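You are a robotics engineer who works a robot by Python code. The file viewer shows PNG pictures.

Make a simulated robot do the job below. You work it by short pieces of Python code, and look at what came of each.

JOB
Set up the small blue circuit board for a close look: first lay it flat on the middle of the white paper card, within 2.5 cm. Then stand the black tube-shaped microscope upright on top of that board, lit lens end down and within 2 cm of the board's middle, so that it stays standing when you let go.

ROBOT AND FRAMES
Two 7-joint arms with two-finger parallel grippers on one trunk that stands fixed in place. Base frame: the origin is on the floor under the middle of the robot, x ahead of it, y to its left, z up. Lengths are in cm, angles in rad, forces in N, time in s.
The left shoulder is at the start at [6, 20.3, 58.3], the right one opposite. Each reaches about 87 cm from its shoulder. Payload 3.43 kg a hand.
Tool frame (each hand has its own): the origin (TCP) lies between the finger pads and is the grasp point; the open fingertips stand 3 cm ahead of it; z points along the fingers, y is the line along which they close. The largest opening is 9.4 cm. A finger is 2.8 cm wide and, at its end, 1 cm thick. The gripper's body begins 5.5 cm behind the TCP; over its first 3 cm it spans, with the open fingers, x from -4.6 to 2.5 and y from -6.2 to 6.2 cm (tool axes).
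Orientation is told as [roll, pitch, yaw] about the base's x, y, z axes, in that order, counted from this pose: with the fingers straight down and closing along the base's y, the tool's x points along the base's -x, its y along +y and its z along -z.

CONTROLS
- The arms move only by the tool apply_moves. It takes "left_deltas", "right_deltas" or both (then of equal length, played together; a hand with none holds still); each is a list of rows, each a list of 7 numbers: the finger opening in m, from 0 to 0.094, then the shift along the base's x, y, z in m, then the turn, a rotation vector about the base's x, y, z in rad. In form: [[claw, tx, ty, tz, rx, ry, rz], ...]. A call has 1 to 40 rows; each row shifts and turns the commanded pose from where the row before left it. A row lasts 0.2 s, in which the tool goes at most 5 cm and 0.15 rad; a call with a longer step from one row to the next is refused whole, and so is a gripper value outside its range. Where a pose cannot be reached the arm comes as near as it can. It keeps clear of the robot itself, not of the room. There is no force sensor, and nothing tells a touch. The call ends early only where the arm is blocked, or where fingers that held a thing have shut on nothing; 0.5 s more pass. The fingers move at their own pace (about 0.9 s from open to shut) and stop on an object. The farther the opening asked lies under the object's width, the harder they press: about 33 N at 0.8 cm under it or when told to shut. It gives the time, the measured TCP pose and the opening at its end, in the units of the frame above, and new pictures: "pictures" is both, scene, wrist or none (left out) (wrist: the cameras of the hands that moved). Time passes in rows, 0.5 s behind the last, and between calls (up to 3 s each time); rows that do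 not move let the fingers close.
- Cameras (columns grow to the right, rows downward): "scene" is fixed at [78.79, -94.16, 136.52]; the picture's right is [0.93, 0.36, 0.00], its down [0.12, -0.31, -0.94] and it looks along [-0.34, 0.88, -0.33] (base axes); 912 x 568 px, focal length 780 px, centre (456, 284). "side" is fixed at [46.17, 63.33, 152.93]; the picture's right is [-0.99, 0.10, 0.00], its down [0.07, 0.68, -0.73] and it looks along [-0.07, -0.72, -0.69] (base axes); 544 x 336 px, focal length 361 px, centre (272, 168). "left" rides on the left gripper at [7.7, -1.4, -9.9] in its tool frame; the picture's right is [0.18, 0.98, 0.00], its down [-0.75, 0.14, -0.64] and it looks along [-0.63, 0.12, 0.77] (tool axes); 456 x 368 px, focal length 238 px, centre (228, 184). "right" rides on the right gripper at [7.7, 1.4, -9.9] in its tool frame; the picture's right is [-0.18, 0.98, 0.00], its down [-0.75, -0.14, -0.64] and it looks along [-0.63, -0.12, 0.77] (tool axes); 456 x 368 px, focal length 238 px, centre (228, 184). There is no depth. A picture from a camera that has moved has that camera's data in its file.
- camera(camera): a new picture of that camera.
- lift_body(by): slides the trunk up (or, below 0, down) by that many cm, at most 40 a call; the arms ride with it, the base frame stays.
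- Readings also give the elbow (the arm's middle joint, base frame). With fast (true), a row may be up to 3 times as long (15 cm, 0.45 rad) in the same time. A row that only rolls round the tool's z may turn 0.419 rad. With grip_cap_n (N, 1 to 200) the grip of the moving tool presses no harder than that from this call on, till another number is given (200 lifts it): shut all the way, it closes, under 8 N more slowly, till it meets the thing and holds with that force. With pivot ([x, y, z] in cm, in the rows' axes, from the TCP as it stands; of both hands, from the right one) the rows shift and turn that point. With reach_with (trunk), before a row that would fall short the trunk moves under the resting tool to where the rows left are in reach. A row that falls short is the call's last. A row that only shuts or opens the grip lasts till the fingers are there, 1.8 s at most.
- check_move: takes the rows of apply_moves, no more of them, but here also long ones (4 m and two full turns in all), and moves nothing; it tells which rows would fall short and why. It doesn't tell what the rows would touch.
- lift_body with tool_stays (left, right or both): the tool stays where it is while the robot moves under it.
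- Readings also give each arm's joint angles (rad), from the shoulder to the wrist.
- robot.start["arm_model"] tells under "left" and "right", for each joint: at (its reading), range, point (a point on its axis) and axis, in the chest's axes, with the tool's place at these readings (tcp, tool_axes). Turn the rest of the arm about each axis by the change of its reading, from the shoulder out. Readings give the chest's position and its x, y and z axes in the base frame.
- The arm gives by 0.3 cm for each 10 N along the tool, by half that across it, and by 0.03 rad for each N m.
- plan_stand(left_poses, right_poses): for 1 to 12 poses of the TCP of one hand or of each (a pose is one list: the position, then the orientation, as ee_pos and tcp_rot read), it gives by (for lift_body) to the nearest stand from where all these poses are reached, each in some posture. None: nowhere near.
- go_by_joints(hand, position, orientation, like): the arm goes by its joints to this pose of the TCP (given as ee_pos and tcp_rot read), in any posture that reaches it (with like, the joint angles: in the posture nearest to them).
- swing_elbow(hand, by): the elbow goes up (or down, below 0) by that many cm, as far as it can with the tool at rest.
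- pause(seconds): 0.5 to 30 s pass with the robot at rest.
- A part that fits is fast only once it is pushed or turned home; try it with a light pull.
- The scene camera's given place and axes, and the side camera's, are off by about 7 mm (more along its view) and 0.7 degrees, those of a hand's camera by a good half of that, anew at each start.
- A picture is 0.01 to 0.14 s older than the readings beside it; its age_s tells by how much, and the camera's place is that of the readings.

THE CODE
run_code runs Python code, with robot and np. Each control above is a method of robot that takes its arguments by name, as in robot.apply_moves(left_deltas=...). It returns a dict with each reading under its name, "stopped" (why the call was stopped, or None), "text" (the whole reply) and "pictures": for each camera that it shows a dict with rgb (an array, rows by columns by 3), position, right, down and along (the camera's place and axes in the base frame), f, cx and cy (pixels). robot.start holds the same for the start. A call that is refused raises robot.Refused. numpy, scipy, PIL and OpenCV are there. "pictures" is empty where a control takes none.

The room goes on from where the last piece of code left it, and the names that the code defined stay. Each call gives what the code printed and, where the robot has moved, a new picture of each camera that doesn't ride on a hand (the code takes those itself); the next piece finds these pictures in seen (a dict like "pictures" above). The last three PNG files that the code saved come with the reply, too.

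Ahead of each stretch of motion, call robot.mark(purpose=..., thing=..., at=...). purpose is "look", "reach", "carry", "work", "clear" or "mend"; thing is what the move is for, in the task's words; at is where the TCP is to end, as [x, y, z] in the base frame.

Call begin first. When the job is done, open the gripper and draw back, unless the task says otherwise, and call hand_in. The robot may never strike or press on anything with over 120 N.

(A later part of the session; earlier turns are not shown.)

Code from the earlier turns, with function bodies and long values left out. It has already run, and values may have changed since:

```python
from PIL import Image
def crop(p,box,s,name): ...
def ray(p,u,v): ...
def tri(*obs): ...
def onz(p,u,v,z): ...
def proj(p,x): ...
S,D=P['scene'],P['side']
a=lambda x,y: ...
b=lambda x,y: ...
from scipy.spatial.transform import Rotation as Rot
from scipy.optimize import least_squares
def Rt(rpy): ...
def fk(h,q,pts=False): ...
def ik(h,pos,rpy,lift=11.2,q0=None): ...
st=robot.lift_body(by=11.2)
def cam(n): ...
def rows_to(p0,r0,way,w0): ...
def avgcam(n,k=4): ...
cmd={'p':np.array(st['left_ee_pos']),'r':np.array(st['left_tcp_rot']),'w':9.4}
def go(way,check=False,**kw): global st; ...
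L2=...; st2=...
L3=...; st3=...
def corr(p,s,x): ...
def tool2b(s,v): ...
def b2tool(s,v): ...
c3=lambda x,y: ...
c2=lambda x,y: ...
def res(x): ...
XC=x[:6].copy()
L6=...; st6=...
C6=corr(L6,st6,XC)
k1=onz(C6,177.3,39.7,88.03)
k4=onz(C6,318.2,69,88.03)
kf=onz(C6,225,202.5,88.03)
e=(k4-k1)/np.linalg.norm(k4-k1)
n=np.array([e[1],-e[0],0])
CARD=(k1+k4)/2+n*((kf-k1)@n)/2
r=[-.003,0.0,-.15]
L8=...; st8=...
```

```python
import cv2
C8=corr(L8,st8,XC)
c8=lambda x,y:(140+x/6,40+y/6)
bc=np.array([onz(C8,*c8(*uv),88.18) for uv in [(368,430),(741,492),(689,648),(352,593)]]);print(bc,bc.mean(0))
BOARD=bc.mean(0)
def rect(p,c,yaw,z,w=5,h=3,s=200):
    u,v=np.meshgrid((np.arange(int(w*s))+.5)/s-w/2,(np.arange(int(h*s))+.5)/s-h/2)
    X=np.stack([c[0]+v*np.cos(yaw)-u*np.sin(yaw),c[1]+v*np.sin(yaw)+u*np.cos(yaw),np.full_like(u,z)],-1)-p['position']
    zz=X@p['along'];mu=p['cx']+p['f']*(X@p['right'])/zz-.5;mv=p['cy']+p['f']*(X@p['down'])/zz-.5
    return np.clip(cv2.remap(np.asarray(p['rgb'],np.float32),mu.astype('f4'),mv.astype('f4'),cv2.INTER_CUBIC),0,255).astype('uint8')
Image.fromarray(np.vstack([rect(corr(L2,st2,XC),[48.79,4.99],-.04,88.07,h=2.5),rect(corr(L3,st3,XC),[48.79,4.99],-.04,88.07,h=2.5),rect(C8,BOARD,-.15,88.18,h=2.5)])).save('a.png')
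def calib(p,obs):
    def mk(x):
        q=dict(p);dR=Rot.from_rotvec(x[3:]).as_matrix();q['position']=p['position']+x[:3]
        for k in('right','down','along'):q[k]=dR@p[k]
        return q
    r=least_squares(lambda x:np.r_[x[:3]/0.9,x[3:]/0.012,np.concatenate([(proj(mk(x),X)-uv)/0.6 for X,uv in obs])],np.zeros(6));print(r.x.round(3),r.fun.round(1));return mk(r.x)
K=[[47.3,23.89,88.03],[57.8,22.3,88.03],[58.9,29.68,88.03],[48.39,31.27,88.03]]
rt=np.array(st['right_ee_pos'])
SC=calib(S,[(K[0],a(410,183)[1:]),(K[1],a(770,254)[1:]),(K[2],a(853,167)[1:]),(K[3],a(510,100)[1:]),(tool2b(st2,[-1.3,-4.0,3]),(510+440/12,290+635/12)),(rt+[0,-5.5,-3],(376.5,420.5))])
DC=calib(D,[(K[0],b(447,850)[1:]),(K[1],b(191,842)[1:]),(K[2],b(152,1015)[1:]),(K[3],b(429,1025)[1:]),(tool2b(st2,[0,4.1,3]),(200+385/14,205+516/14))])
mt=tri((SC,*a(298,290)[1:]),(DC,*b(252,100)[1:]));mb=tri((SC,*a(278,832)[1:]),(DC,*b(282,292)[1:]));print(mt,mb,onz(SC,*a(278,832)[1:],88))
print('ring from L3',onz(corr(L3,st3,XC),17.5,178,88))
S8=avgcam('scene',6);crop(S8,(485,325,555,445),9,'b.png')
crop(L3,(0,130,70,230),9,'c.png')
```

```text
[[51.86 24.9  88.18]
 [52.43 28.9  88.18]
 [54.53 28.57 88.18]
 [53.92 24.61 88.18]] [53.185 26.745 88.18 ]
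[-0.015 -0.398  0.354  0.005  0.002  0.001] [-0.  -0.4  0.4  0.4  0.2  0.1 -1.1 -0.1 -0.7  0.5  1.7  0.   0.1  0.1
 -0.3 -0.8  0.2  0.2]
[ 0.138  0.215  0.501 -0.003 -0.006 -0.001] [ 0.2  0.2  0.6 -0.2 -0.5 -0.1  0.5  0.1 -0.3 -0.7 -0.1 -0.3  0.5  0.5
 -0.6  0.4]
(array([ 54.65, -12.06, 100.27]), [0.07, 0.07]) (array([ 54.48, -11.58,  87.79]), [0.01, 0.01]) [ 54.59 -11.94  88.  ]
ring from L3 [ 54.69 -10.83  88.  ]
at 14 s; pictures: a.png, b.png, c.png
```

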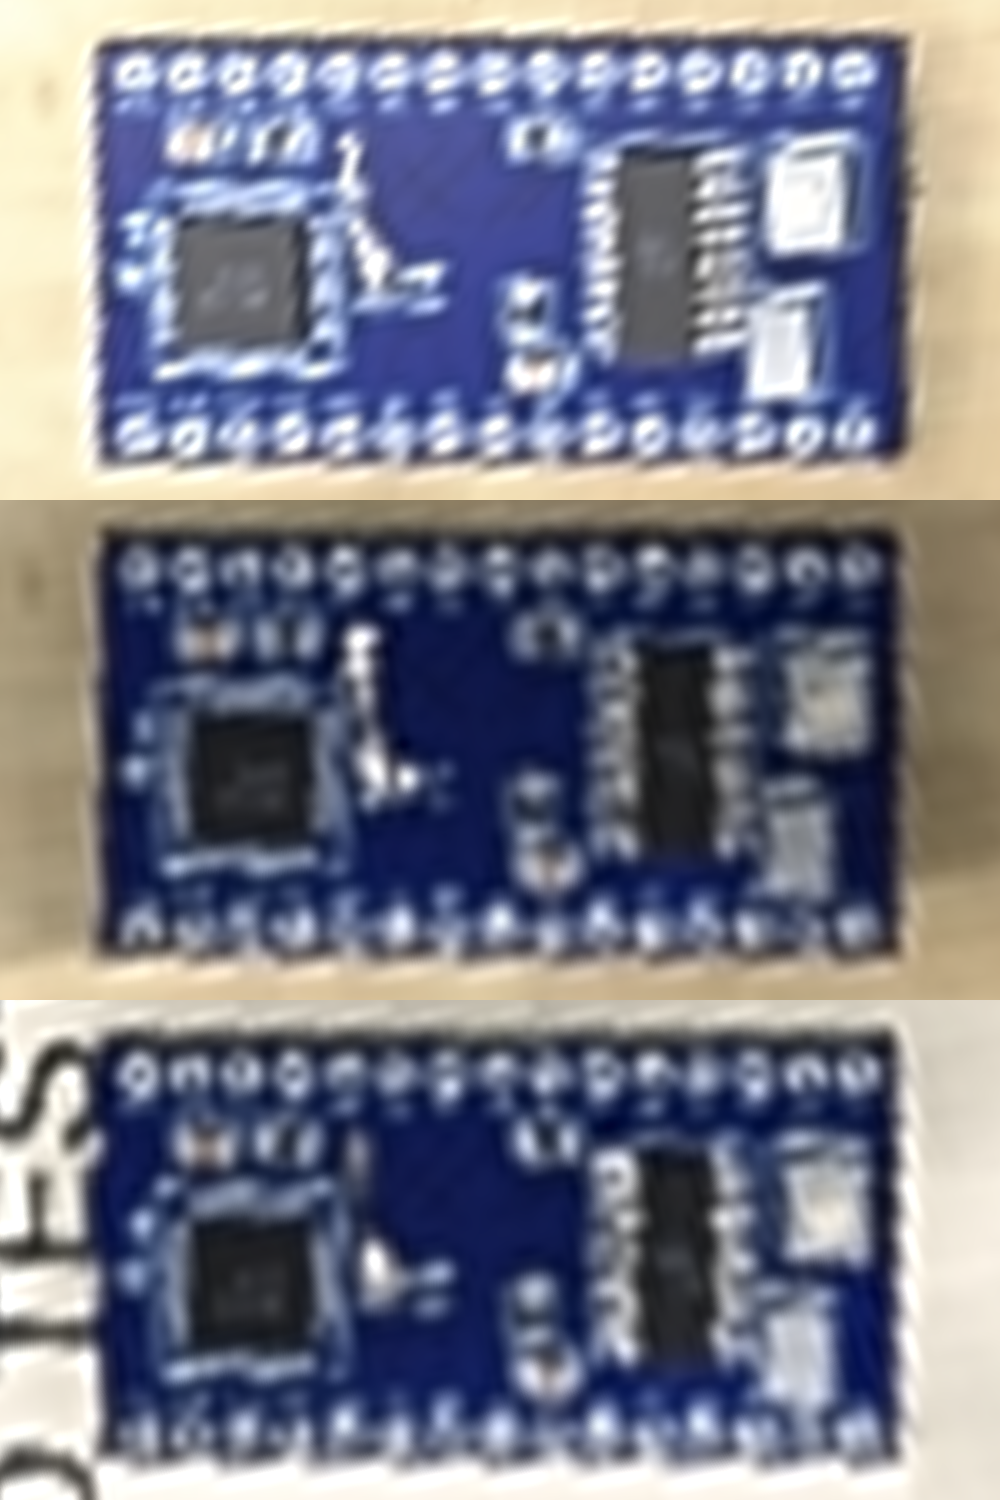

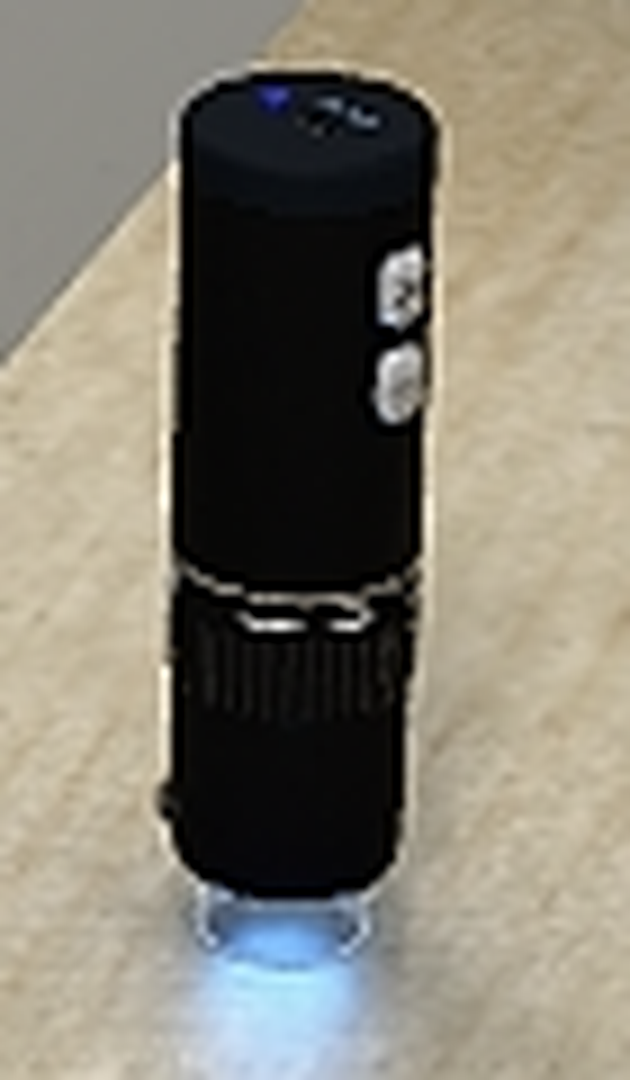

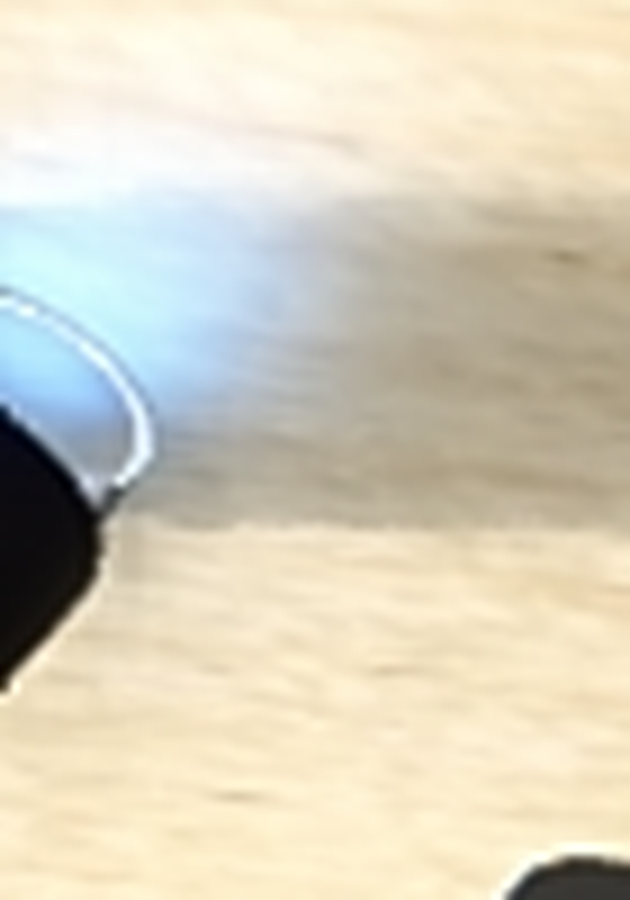

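```python
M=np.array([54.6,-12.0])
for pit,yaw in[(-.72,-1.0),(-.75,-1.0),(-.72,-.9),(-.8,-1.0)]:
    d=np.array([np.cos(yaw),np.sin(yaw)]);r=[0,pit,yaw]
    way=[([52.3,24.5,94.5],[0,-.2,-.2],6,1),([49.5,-1.5,97],[0,pit+.04,yaw+.08],7,8),([*(M-7*d),96.9],r,7,2),([*M,96.7],r,7,3),([*M,98.3],r,7,2),([53,-5,99.3],[0,pit,yaw+.1],7,3),([53.2,26.6,98.5],[0,pit,-.15],7,10),([53.2,26.6,97],[0,pit,-.15],7,2),([47,27.5,99],[0,pit,-.15],7,3)]
    go(way,check=True);print(pit,yaw,ik('left',[*M,96.9],r),ik('left',[*M,98.5],r))
```

```text
CHECK: every row is in reach
-0.72 -1.0 (array([-0.52,  0.63,  0.39,  0.85, -0.31,  1.25, -0.25]), 0.0) (array([-0.55,  0.66,  0.37,  0.73, -0.31,  1.32, -0.26]), 0.0)
CHECK: every row is in reach
-0.75 -1.0 (array([-0.5 ,  0.6 ,  0.4 ,  0.9 , -0.3 ,  1.19, -0.25]), 0.0) (array([-0.53,  0.63,  0.39,  0.8 , -0.3 ,  1.26, -0.26]), 0.0)
CHECK: every row is in reach
-0.72 -0.9 (array([-0.55,  0.61,  0.36,  0.89, -0.36,  1.21, -0.13]), 0.0) (array([-0.58,  0.64,  0.34,  0.78, -0.36,  1.28, -0.15]), 0.0)
CHECK: every row is in reach
-0.8 -1.0 (array([-0.46,  0.57,  0.42,  0.99, -0.28,  1.1 , -0.25]), 0.0) (array([-0.49,  0.59,  0.41,  0.89, -0.29,  1.17, -0.25]), 0.0)
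at 14 s; pictures: scene, side
```

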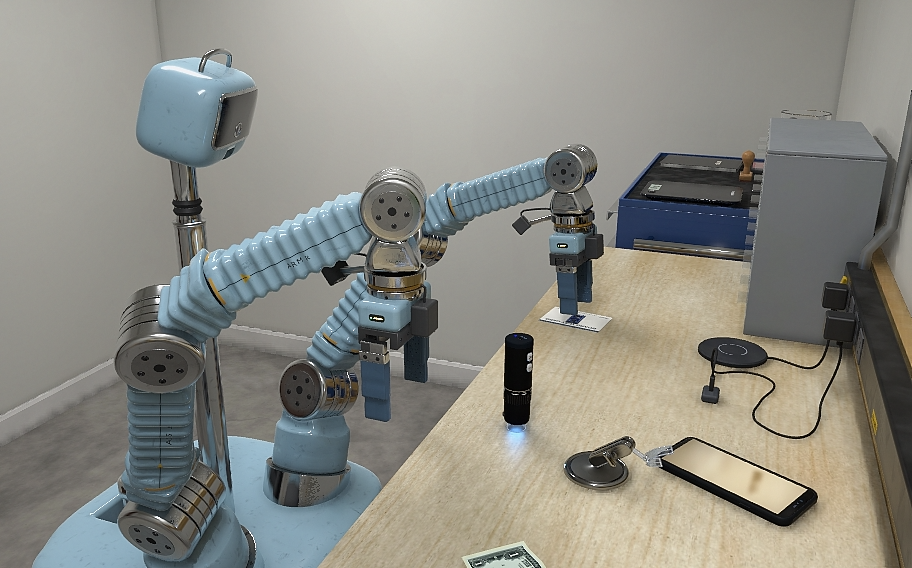

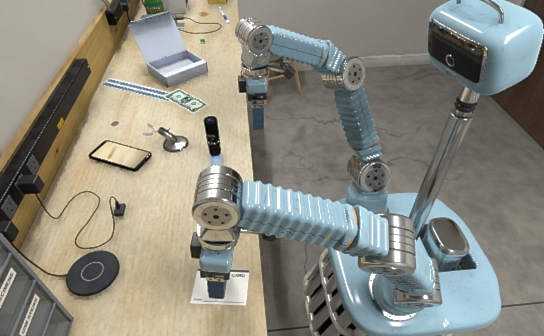

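```python
pit,yaw=-.72,-.95
d=np.array([np.cos(yaw),np.sin(yaw)]);r=[0,pit,yaw]
robot.mark(purpose='reach',thing='black tube-shaped microscope',at=[float(v) for v in (*(M-7.5*d),97.0)])
if go([([52.3,24.5,94.5],[0,-.19,-.2],6,1),([49.4,-1.5,96.9],[0,pit+.04,yaw+.08],6.6,8),([*(M-7.5*d),96.8],r,6.6,2)]):
    L9=avgcam('left');st9=st
    crop(L9,(0,0,456,368),3,'a.png')
```

```text
cmd {'p': array([50.23737683, -5.89938371, 96.8       ]), 'r': array([ 0.  , -0.72, -0.95]), 'w': 6.6} 
 {'stopped': None, 't': 17.2, 'left_ee_pos': [50.32, -5.92, 96.98], 'left_tcp_rot': [0.001, -0.719, -0.947], 'left_width': 6.65, 'left_joint angles': [-0.428, 0.351, 0.361, 1.22, -0.225, 1.127, -0.232], 'left_elbow': [19.11, 24.1, 101.5], 'chest position': [0.13, -0.04, 69.33]}
at 17 s; pictures: scene, side, a.png
```

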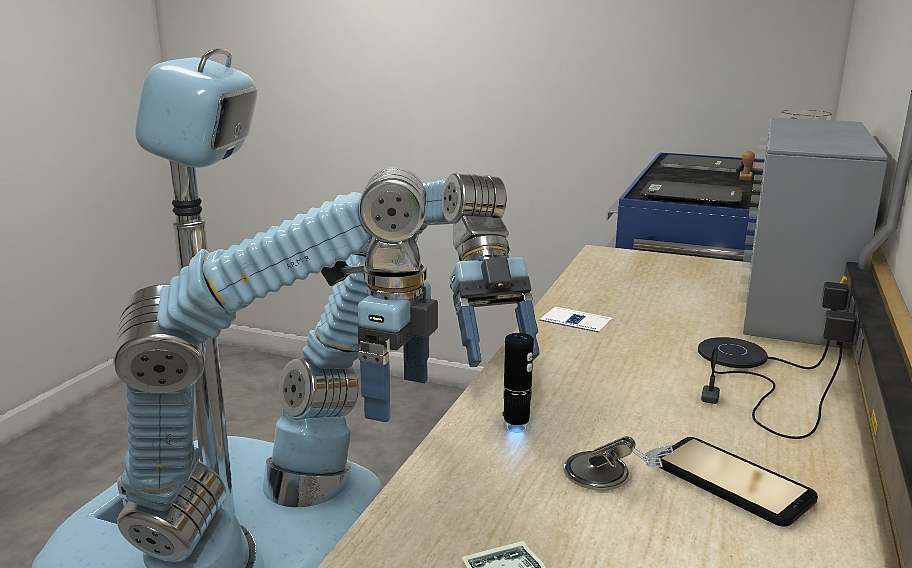

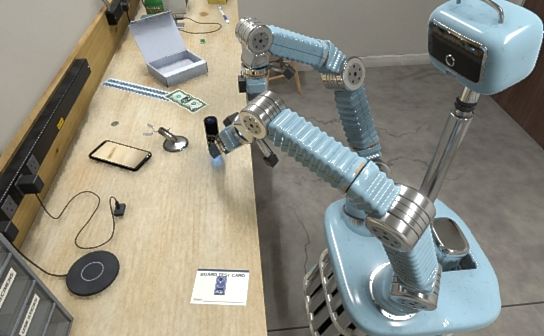

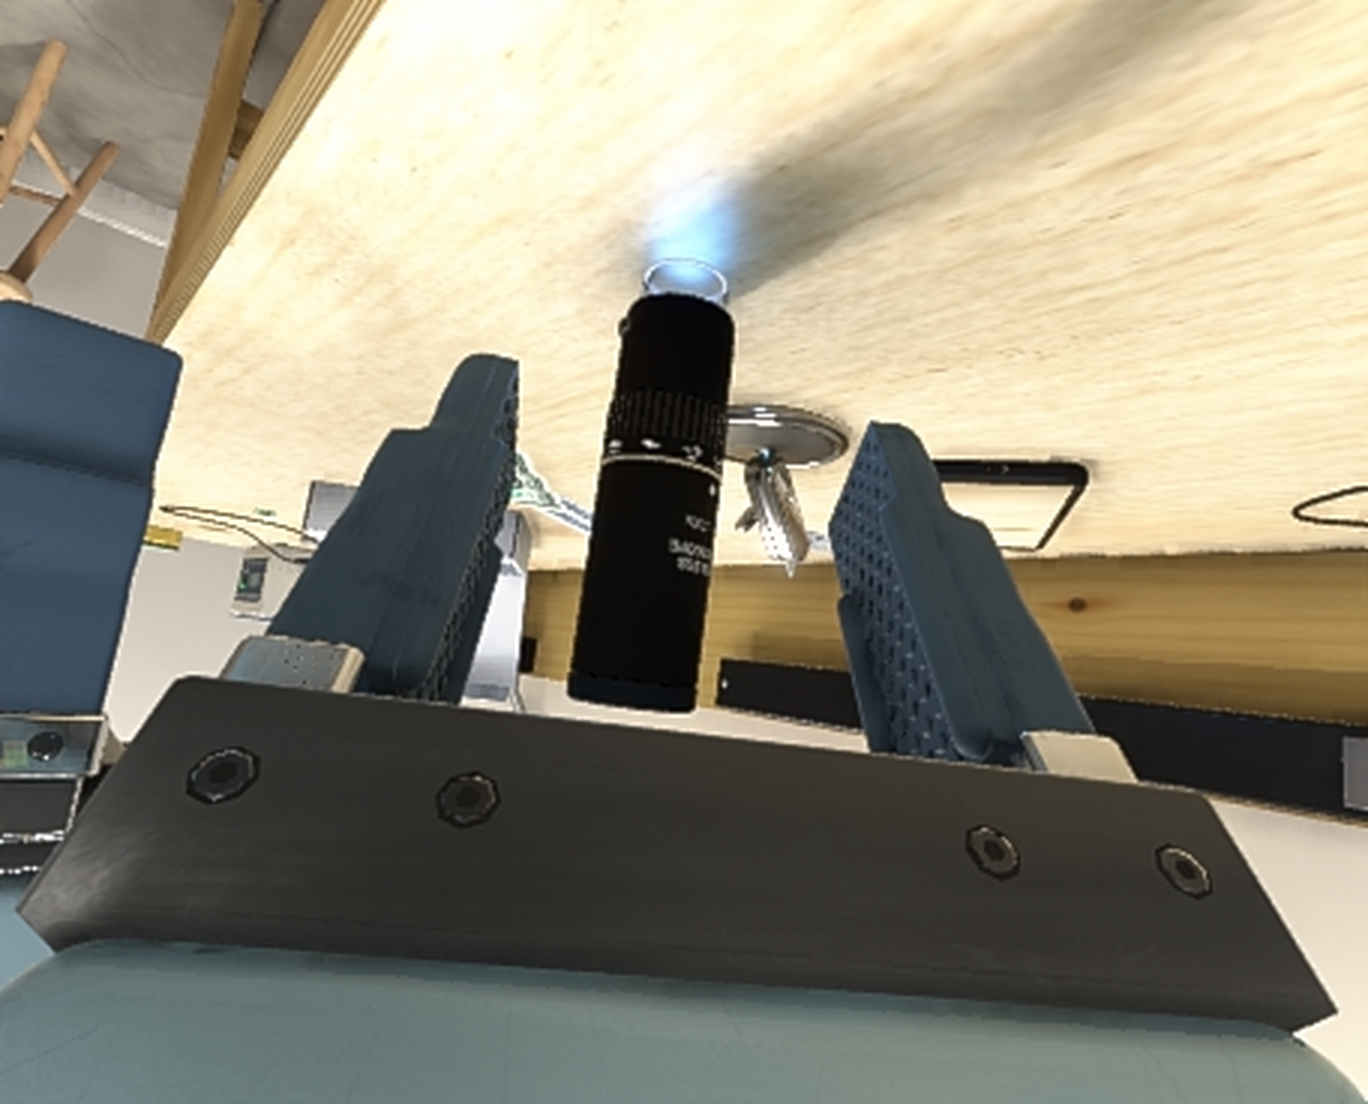

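```python
C9=corr(L9,st9,XC)
pl,pr,pn=onz(C9,641/3,281/3,88),onz(C9,728/3,287/3,88),onz(C9,688/3,257/3,88)
print(pl,pr,(pl+pr)/2,np.linalg.norm(pl-pr),pn)
for uv in[(633,690),(660,468),(675,350)]:
    o,dd=ray(C9,uv[0]/3,uv[1]/3);t=((M-o[:2])@d)/(dd[:2]@d);print((o+t*dd).round(2))
def overlay(p,box,s,circs,name,pts=()):
    im=Image.fromarray(np.asarray(p['rgb']).astype('uint8')).crop(box);im=np.array(im.resize((im.width*s,im.height*s),Image.LANCZOS))
    for c,rad,col in circs:
        for t in np.linspace(0,2*np.pi,40,endpoint=False):
            uv=(proj(p,np.array(c)+[rad*np.cos(t),rad*np.sin(t),0])-box[:2])*s;cv2.circle(im,tuple(int(round(v)) for v in uv),1,col,-1)
    for X,col in pts:
        uv=(proj(p,X)-box[:2])*s;cv2.circle(im,tuple(int(round(v)) for v in uv),3,col,-1)
    Image.fromarray(im).save(name)
overlay(C9,(170,70,270,250),6,[([*M,88],1.2,(255,0,0)),([*M,100.3],1.65,(255,0,0)),([*M,94],1.65,(0,255,0))],'a.png')
```

```text
[ 53.67 -13.    88.  ] [ 55.4  -11.08  88.  ] [ 54.535 -12.04   88.   ] 2.5844341740504806 [ 53.64 -10.95  88.  ]
[ 54.55 -12.04  99.81]
[ 54.52 -12.06  93.64]
[ 54.52 -12.06  90.08]
at 17 s; pictures: a.png
```

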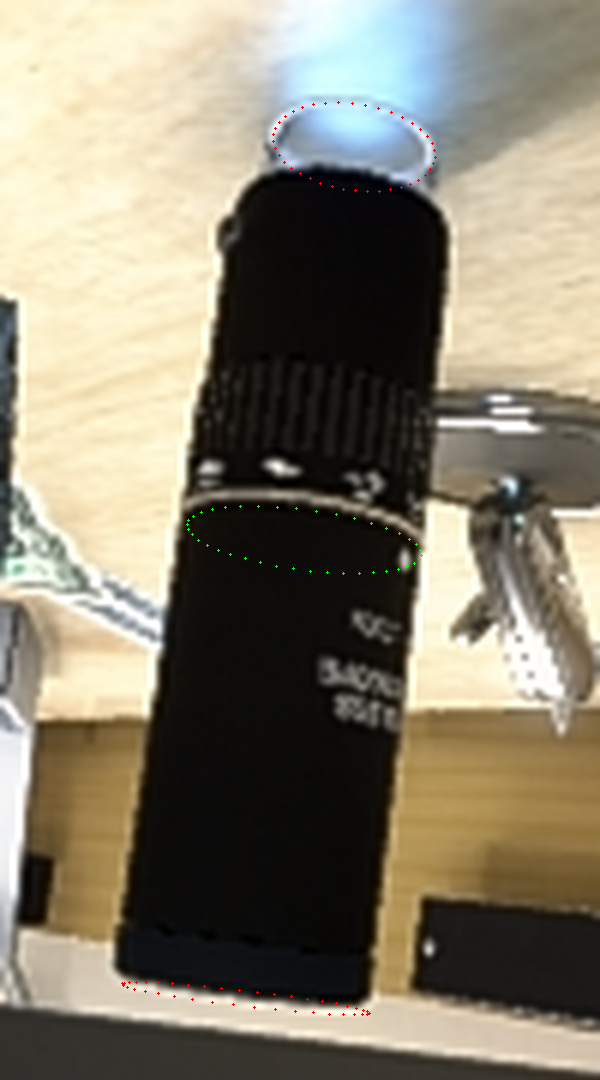

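```python
M=np.array([54.52,-11.99])
robot.mark(purpose='reach',thing='black tube-shaped microscope',at=[54.5,-12.0,96.8])
if go([([*(M-1.2*d-[.05,0]),96.65],r,5.8,3),([*(M-[.05,0]),96.62],r,5.0,1)]):
    L10=avgcam('left');st10=st;C10=corr(L10,st10,XC)
    overlay(C10,(0,0,456,368),3,[([*M,88],1.2,(255,0,0)),([*M,100.15],1.68,(255,0,0)),([*M,93.85],1.68,(0,255,0))],'a.png',[(tool2b(st,[0,0,0]),(255,255,0))])
    print(b2tool(st,[*M,96.8]))
```

```text
cmd {'p': array([ 54.47, -11.99,  96.62]), 'r': array([ 0.  , -0.72, -0.95]), 'w': 5.0} 
 {'stopped': None, 't': 18.4, 'left_ee_pos': [54.44, -11.99, 96.95], 'left_tcp_rot': [0.003, -0.719, -0.949], 'left_width': 5.13, 'left_joint angles': [-0.546, 0.599, 0.337, 0.897, -0.307, 1.21, -0.197], 'left_elbow': [24.47, 17.36, 98.73], 'chest position': [0.14, -0.06, 69.33]}
[0.06373025 0.0645957  0.14375622]
at 18 s; pictures: scene, side, a.png
```

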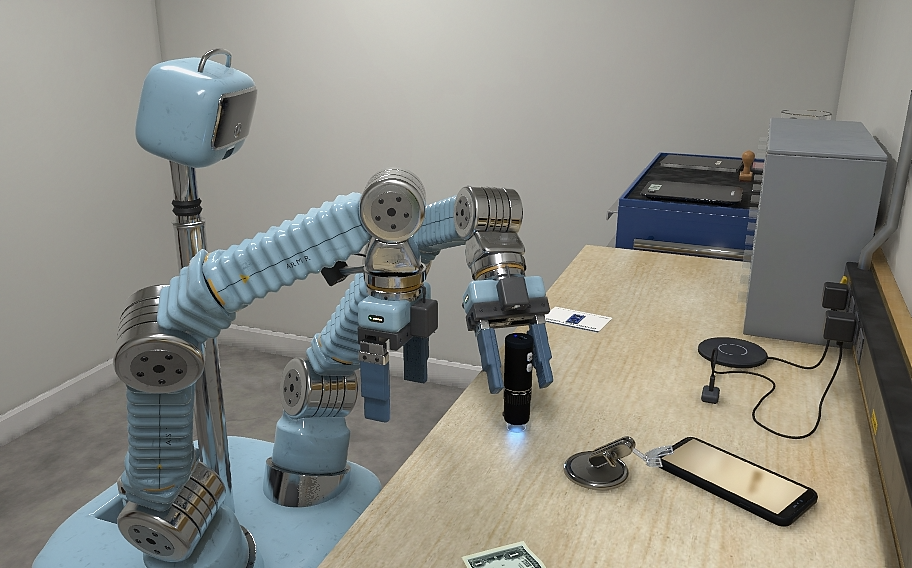

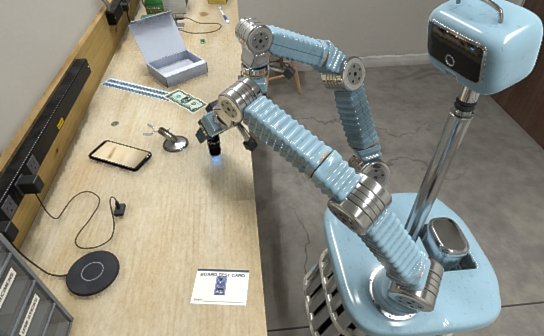

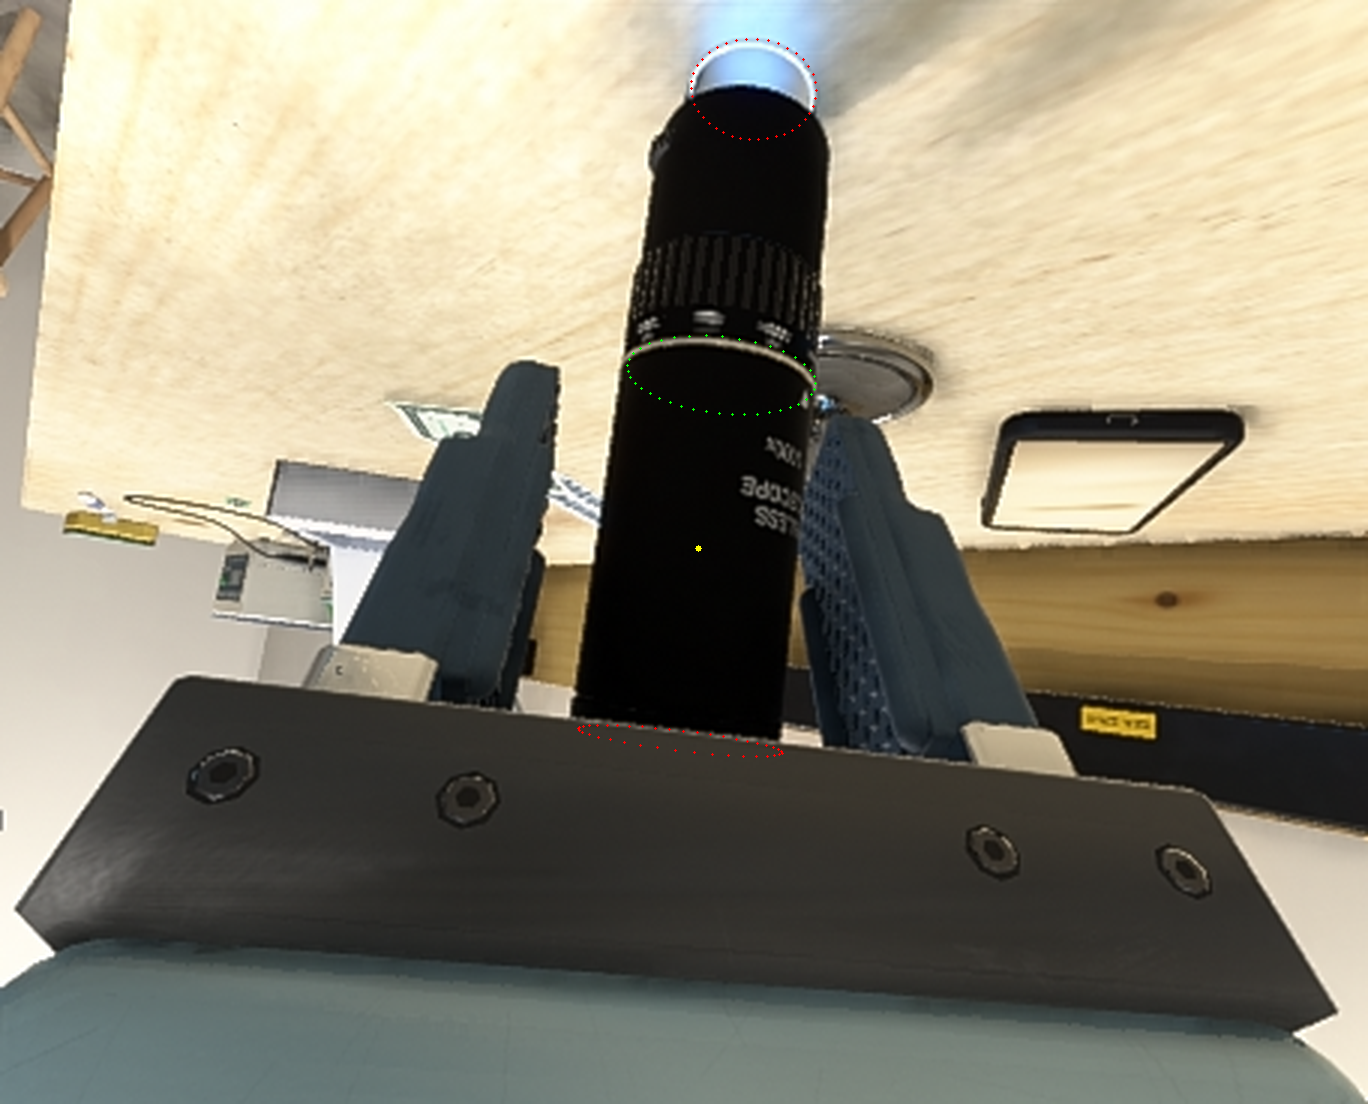

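```python
robot.mark(purpose='reach',thing='black tube-shaped microscope',at=[54.5,-12.0,96.9])
p=cmd['p'].copy()
if go([(p,r,4.0,1),(p,r,2.4,1)],grip_cap_n=18):
    L11=avgcam('left');st11=st;C11=corr(L11,st11,XC)
    overlay(C11,(130,0,330,270),4,[([*M,88],1.2,(255,0,0)),([*M,100.15],1.68,(255,0,0)),([*M,93.85],1.68,(0,255,0))],'a.png',[(tool2b(st,[0,0,0]),(255,255,0))])
    S11=avgcam('scene');crop(S11,(460,290,630,450),6,'b.png')
```

```text
cmd {'p': array([ 54.47, -11.99,  96.62]), 'r': array([ 0.  , -0.72, -0.95]), 'w': 2.4} 
 {'stopped': None, 't': 19.7, 'left_ee_pos': [54.44, -11.99, 96.95], 'left_tcp_rot': [-0.002, -0.725, -0.945], 'left_width': 3.79, 'left_joint angles': [-0.543, 0.595, 0.339, 0.906, -0.304, 1.201, -0.197], 'left_elbow': [24.47, 17.85, 98.61], 'chest position': [0.14, -0.06, 69.33]}
at 20 s; pictures: scene, side, a.png, b.png
```

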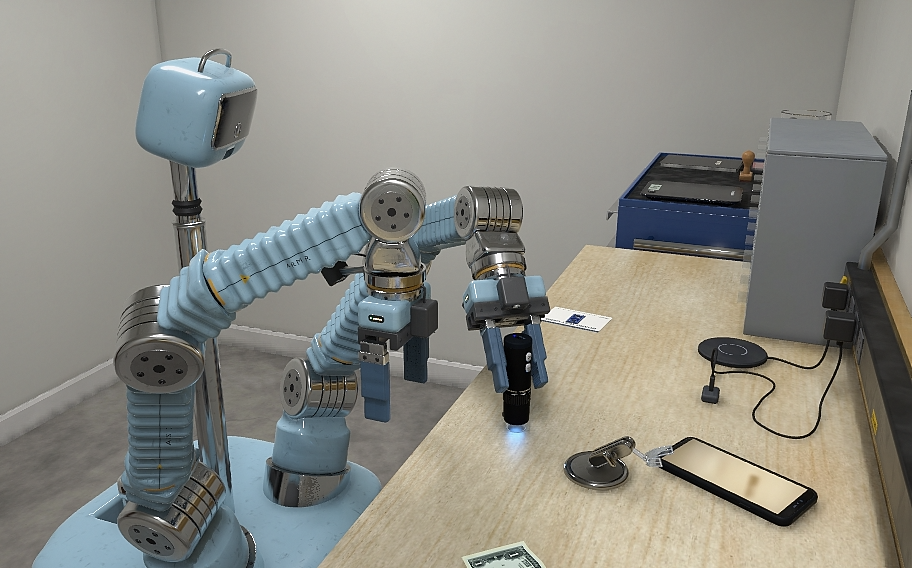

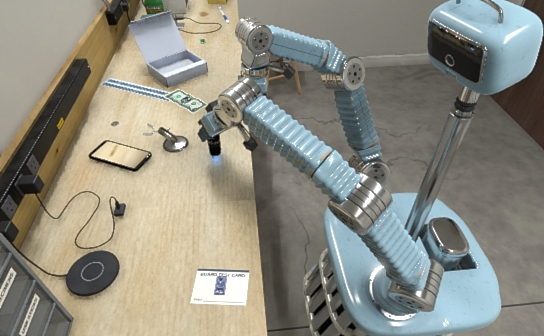

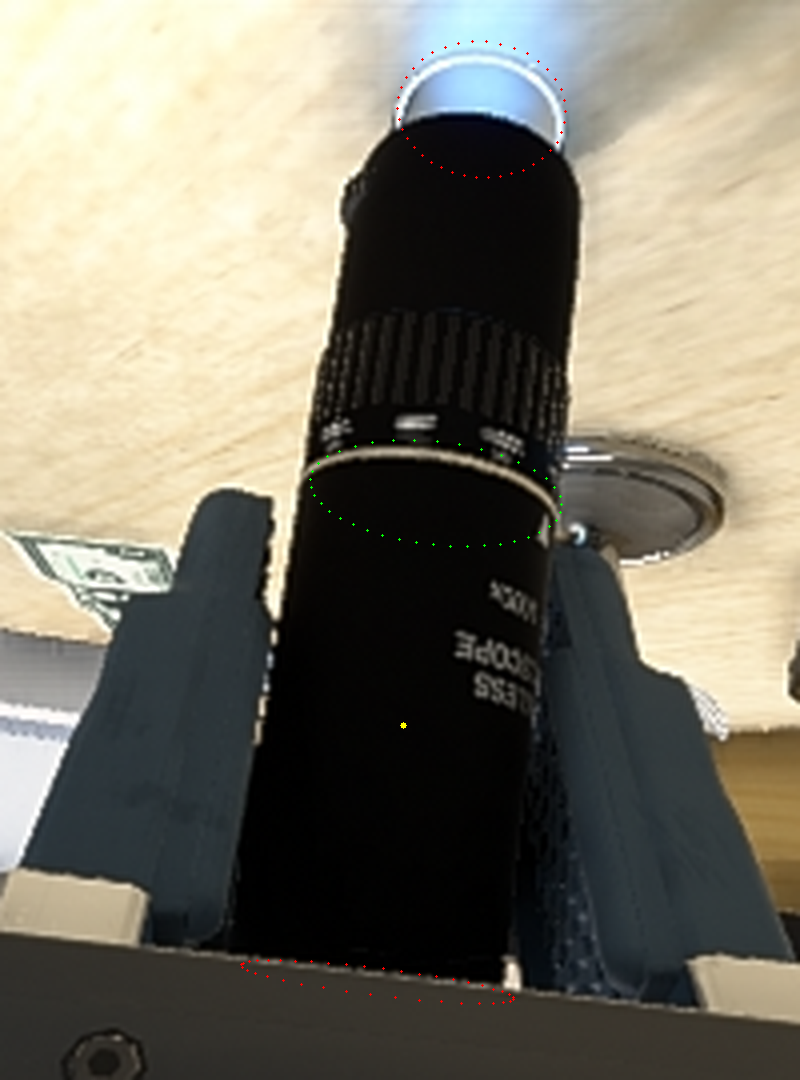

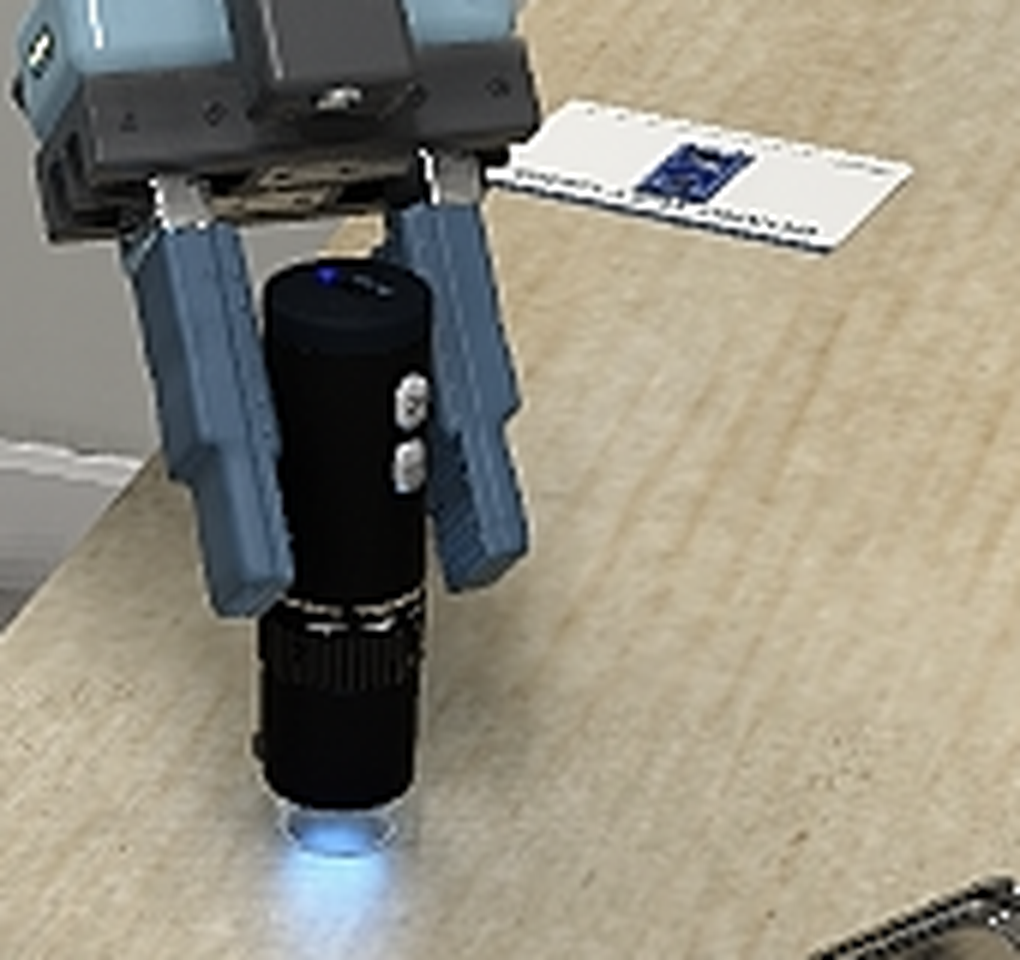

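```python
q=robot.camera(camera='left');print(q['text'])
L12=avgcam('left');S12=avgcam('scene',8);D12=avgcam('side')
g=lambda p:{'rgb':255*(np.asarray(p['rgb'])/255)**0.55}
crop(g(L12),(150,90,310,260),6,'a.png');crop(g(S12),(480,320,560,410),11,'b.png');crop(g(D12),(185,95,245,175),11,'c.png')
print(np.abs(L12['rgb']-L11['rgb']).max())
```

```text
taken
13.75
at 20 s; pictures: a.png, b.png, c.png
```

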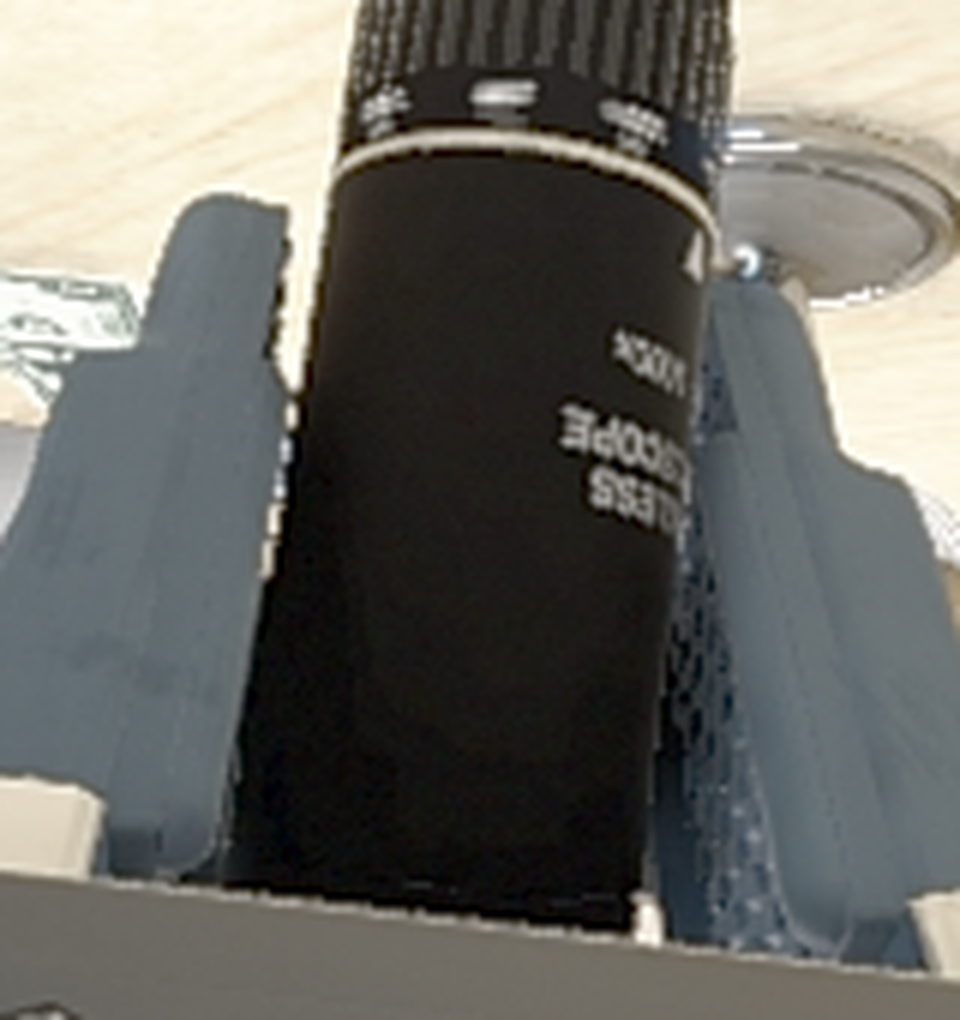

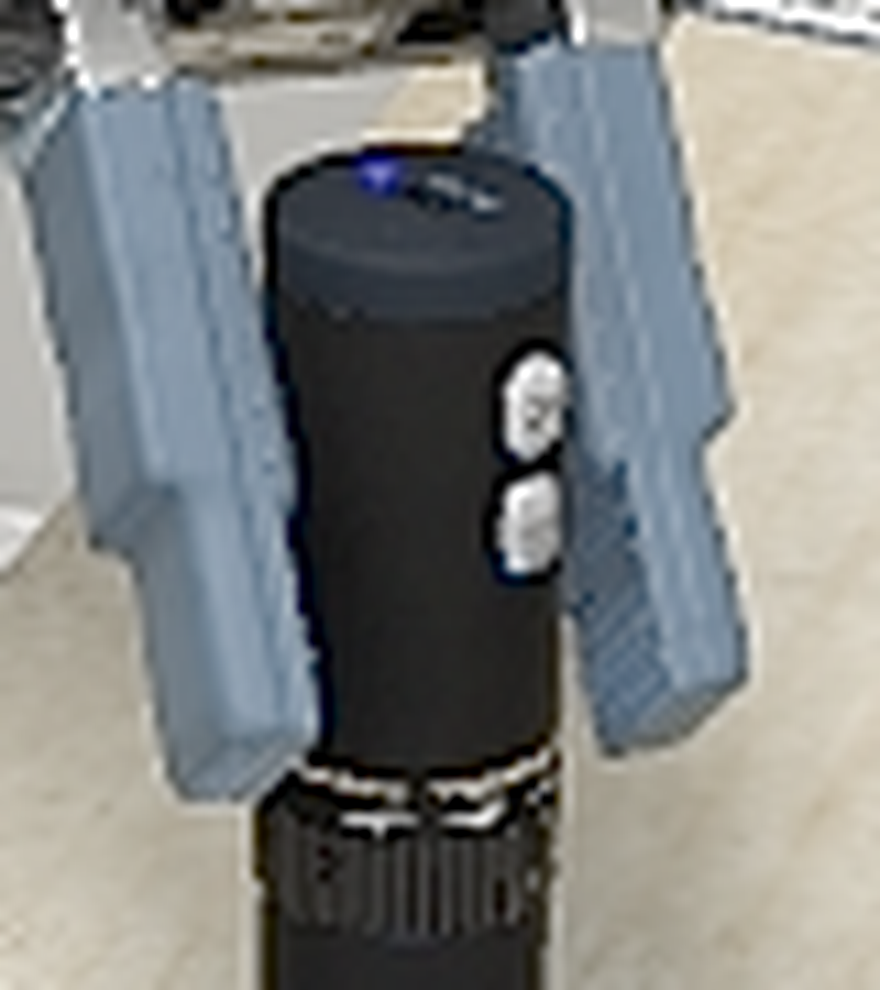

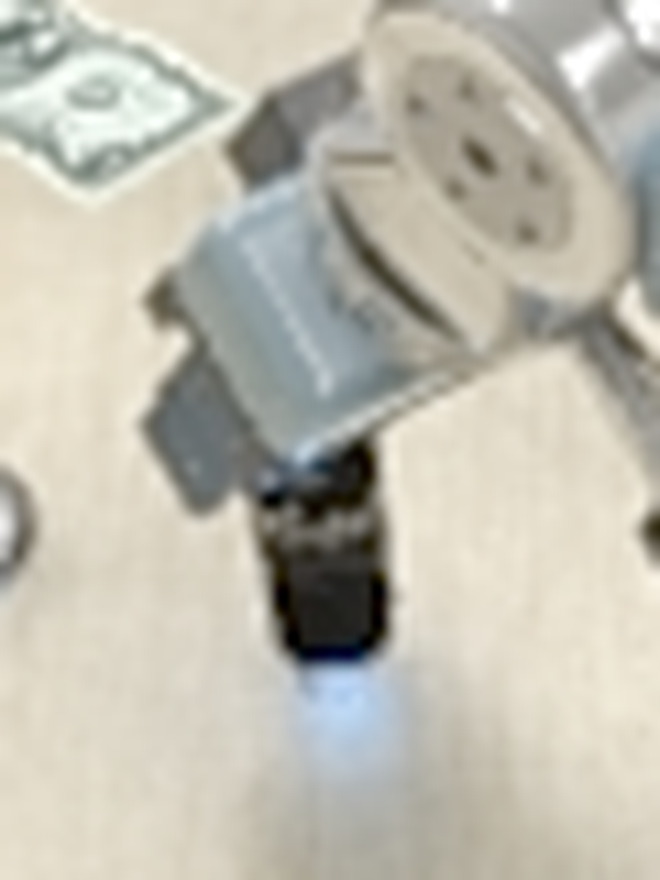

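```python
T=np.array([53.13,26.55])
robot.mark(purpose='carry',thing='black tube-shaped microscope',at=[53.1,26.55,98.4])
p=cmd['p'].copy();w=2.4
way=[(p+[0,0,.7],r,w,1),(p+[-.1,.4,1.9],r,w,1),(p+[-.4,2.2,2.8],[0,pit,yaw+.04],w,1),([53.6,-6.5,99.9],[0,pit,yaw+.11],w,1),
     ([53.1,20.5,99.6],[0,pit,-.27],w,7),([53.1,23.7,99.2],[0,pit,-.2],w,1),([53.1,25.7,98.7],[0,pit,-.165],w,1),([53.1,26.5,98.2],[0,pit,-.15],w,1)]
if go(way):
    L13=avgcam('left');st13=st;C13=corr(L13,st13,XC)
    crop(L13,(130,0,330,270),4,'a.png')
    S13=avgcam('scene');crop(S13,(520,220,630,340),8,'b.png')
    D13=avgcam('side');crop(D13,(180,230,260,315),10,'c.png')
```

```text
cmd {'p': array([53.1, 26.5, 98.2]), 'r': array([ 0.  , -0.72, -0.15]), 'w': 2.4} 
 {'stopped': None, 't': 23.6, 'left_ee_pos': [53.12, 26.58, 98.36], 'left_tcp_rot': [0.001, -0.718, -0.148], 'left_width': 3.79, 'left_joint angles': [-0.187, 0.019, 0.037, 1.332, -0.346, 1.134, -0.016], 'left_elbow': [10.07, 31.15, 101.79], 'chest position': [0.11, -0.0, 69.33]}
at 24 s; pictures: scene, side, a.png, b.png, c.png
```

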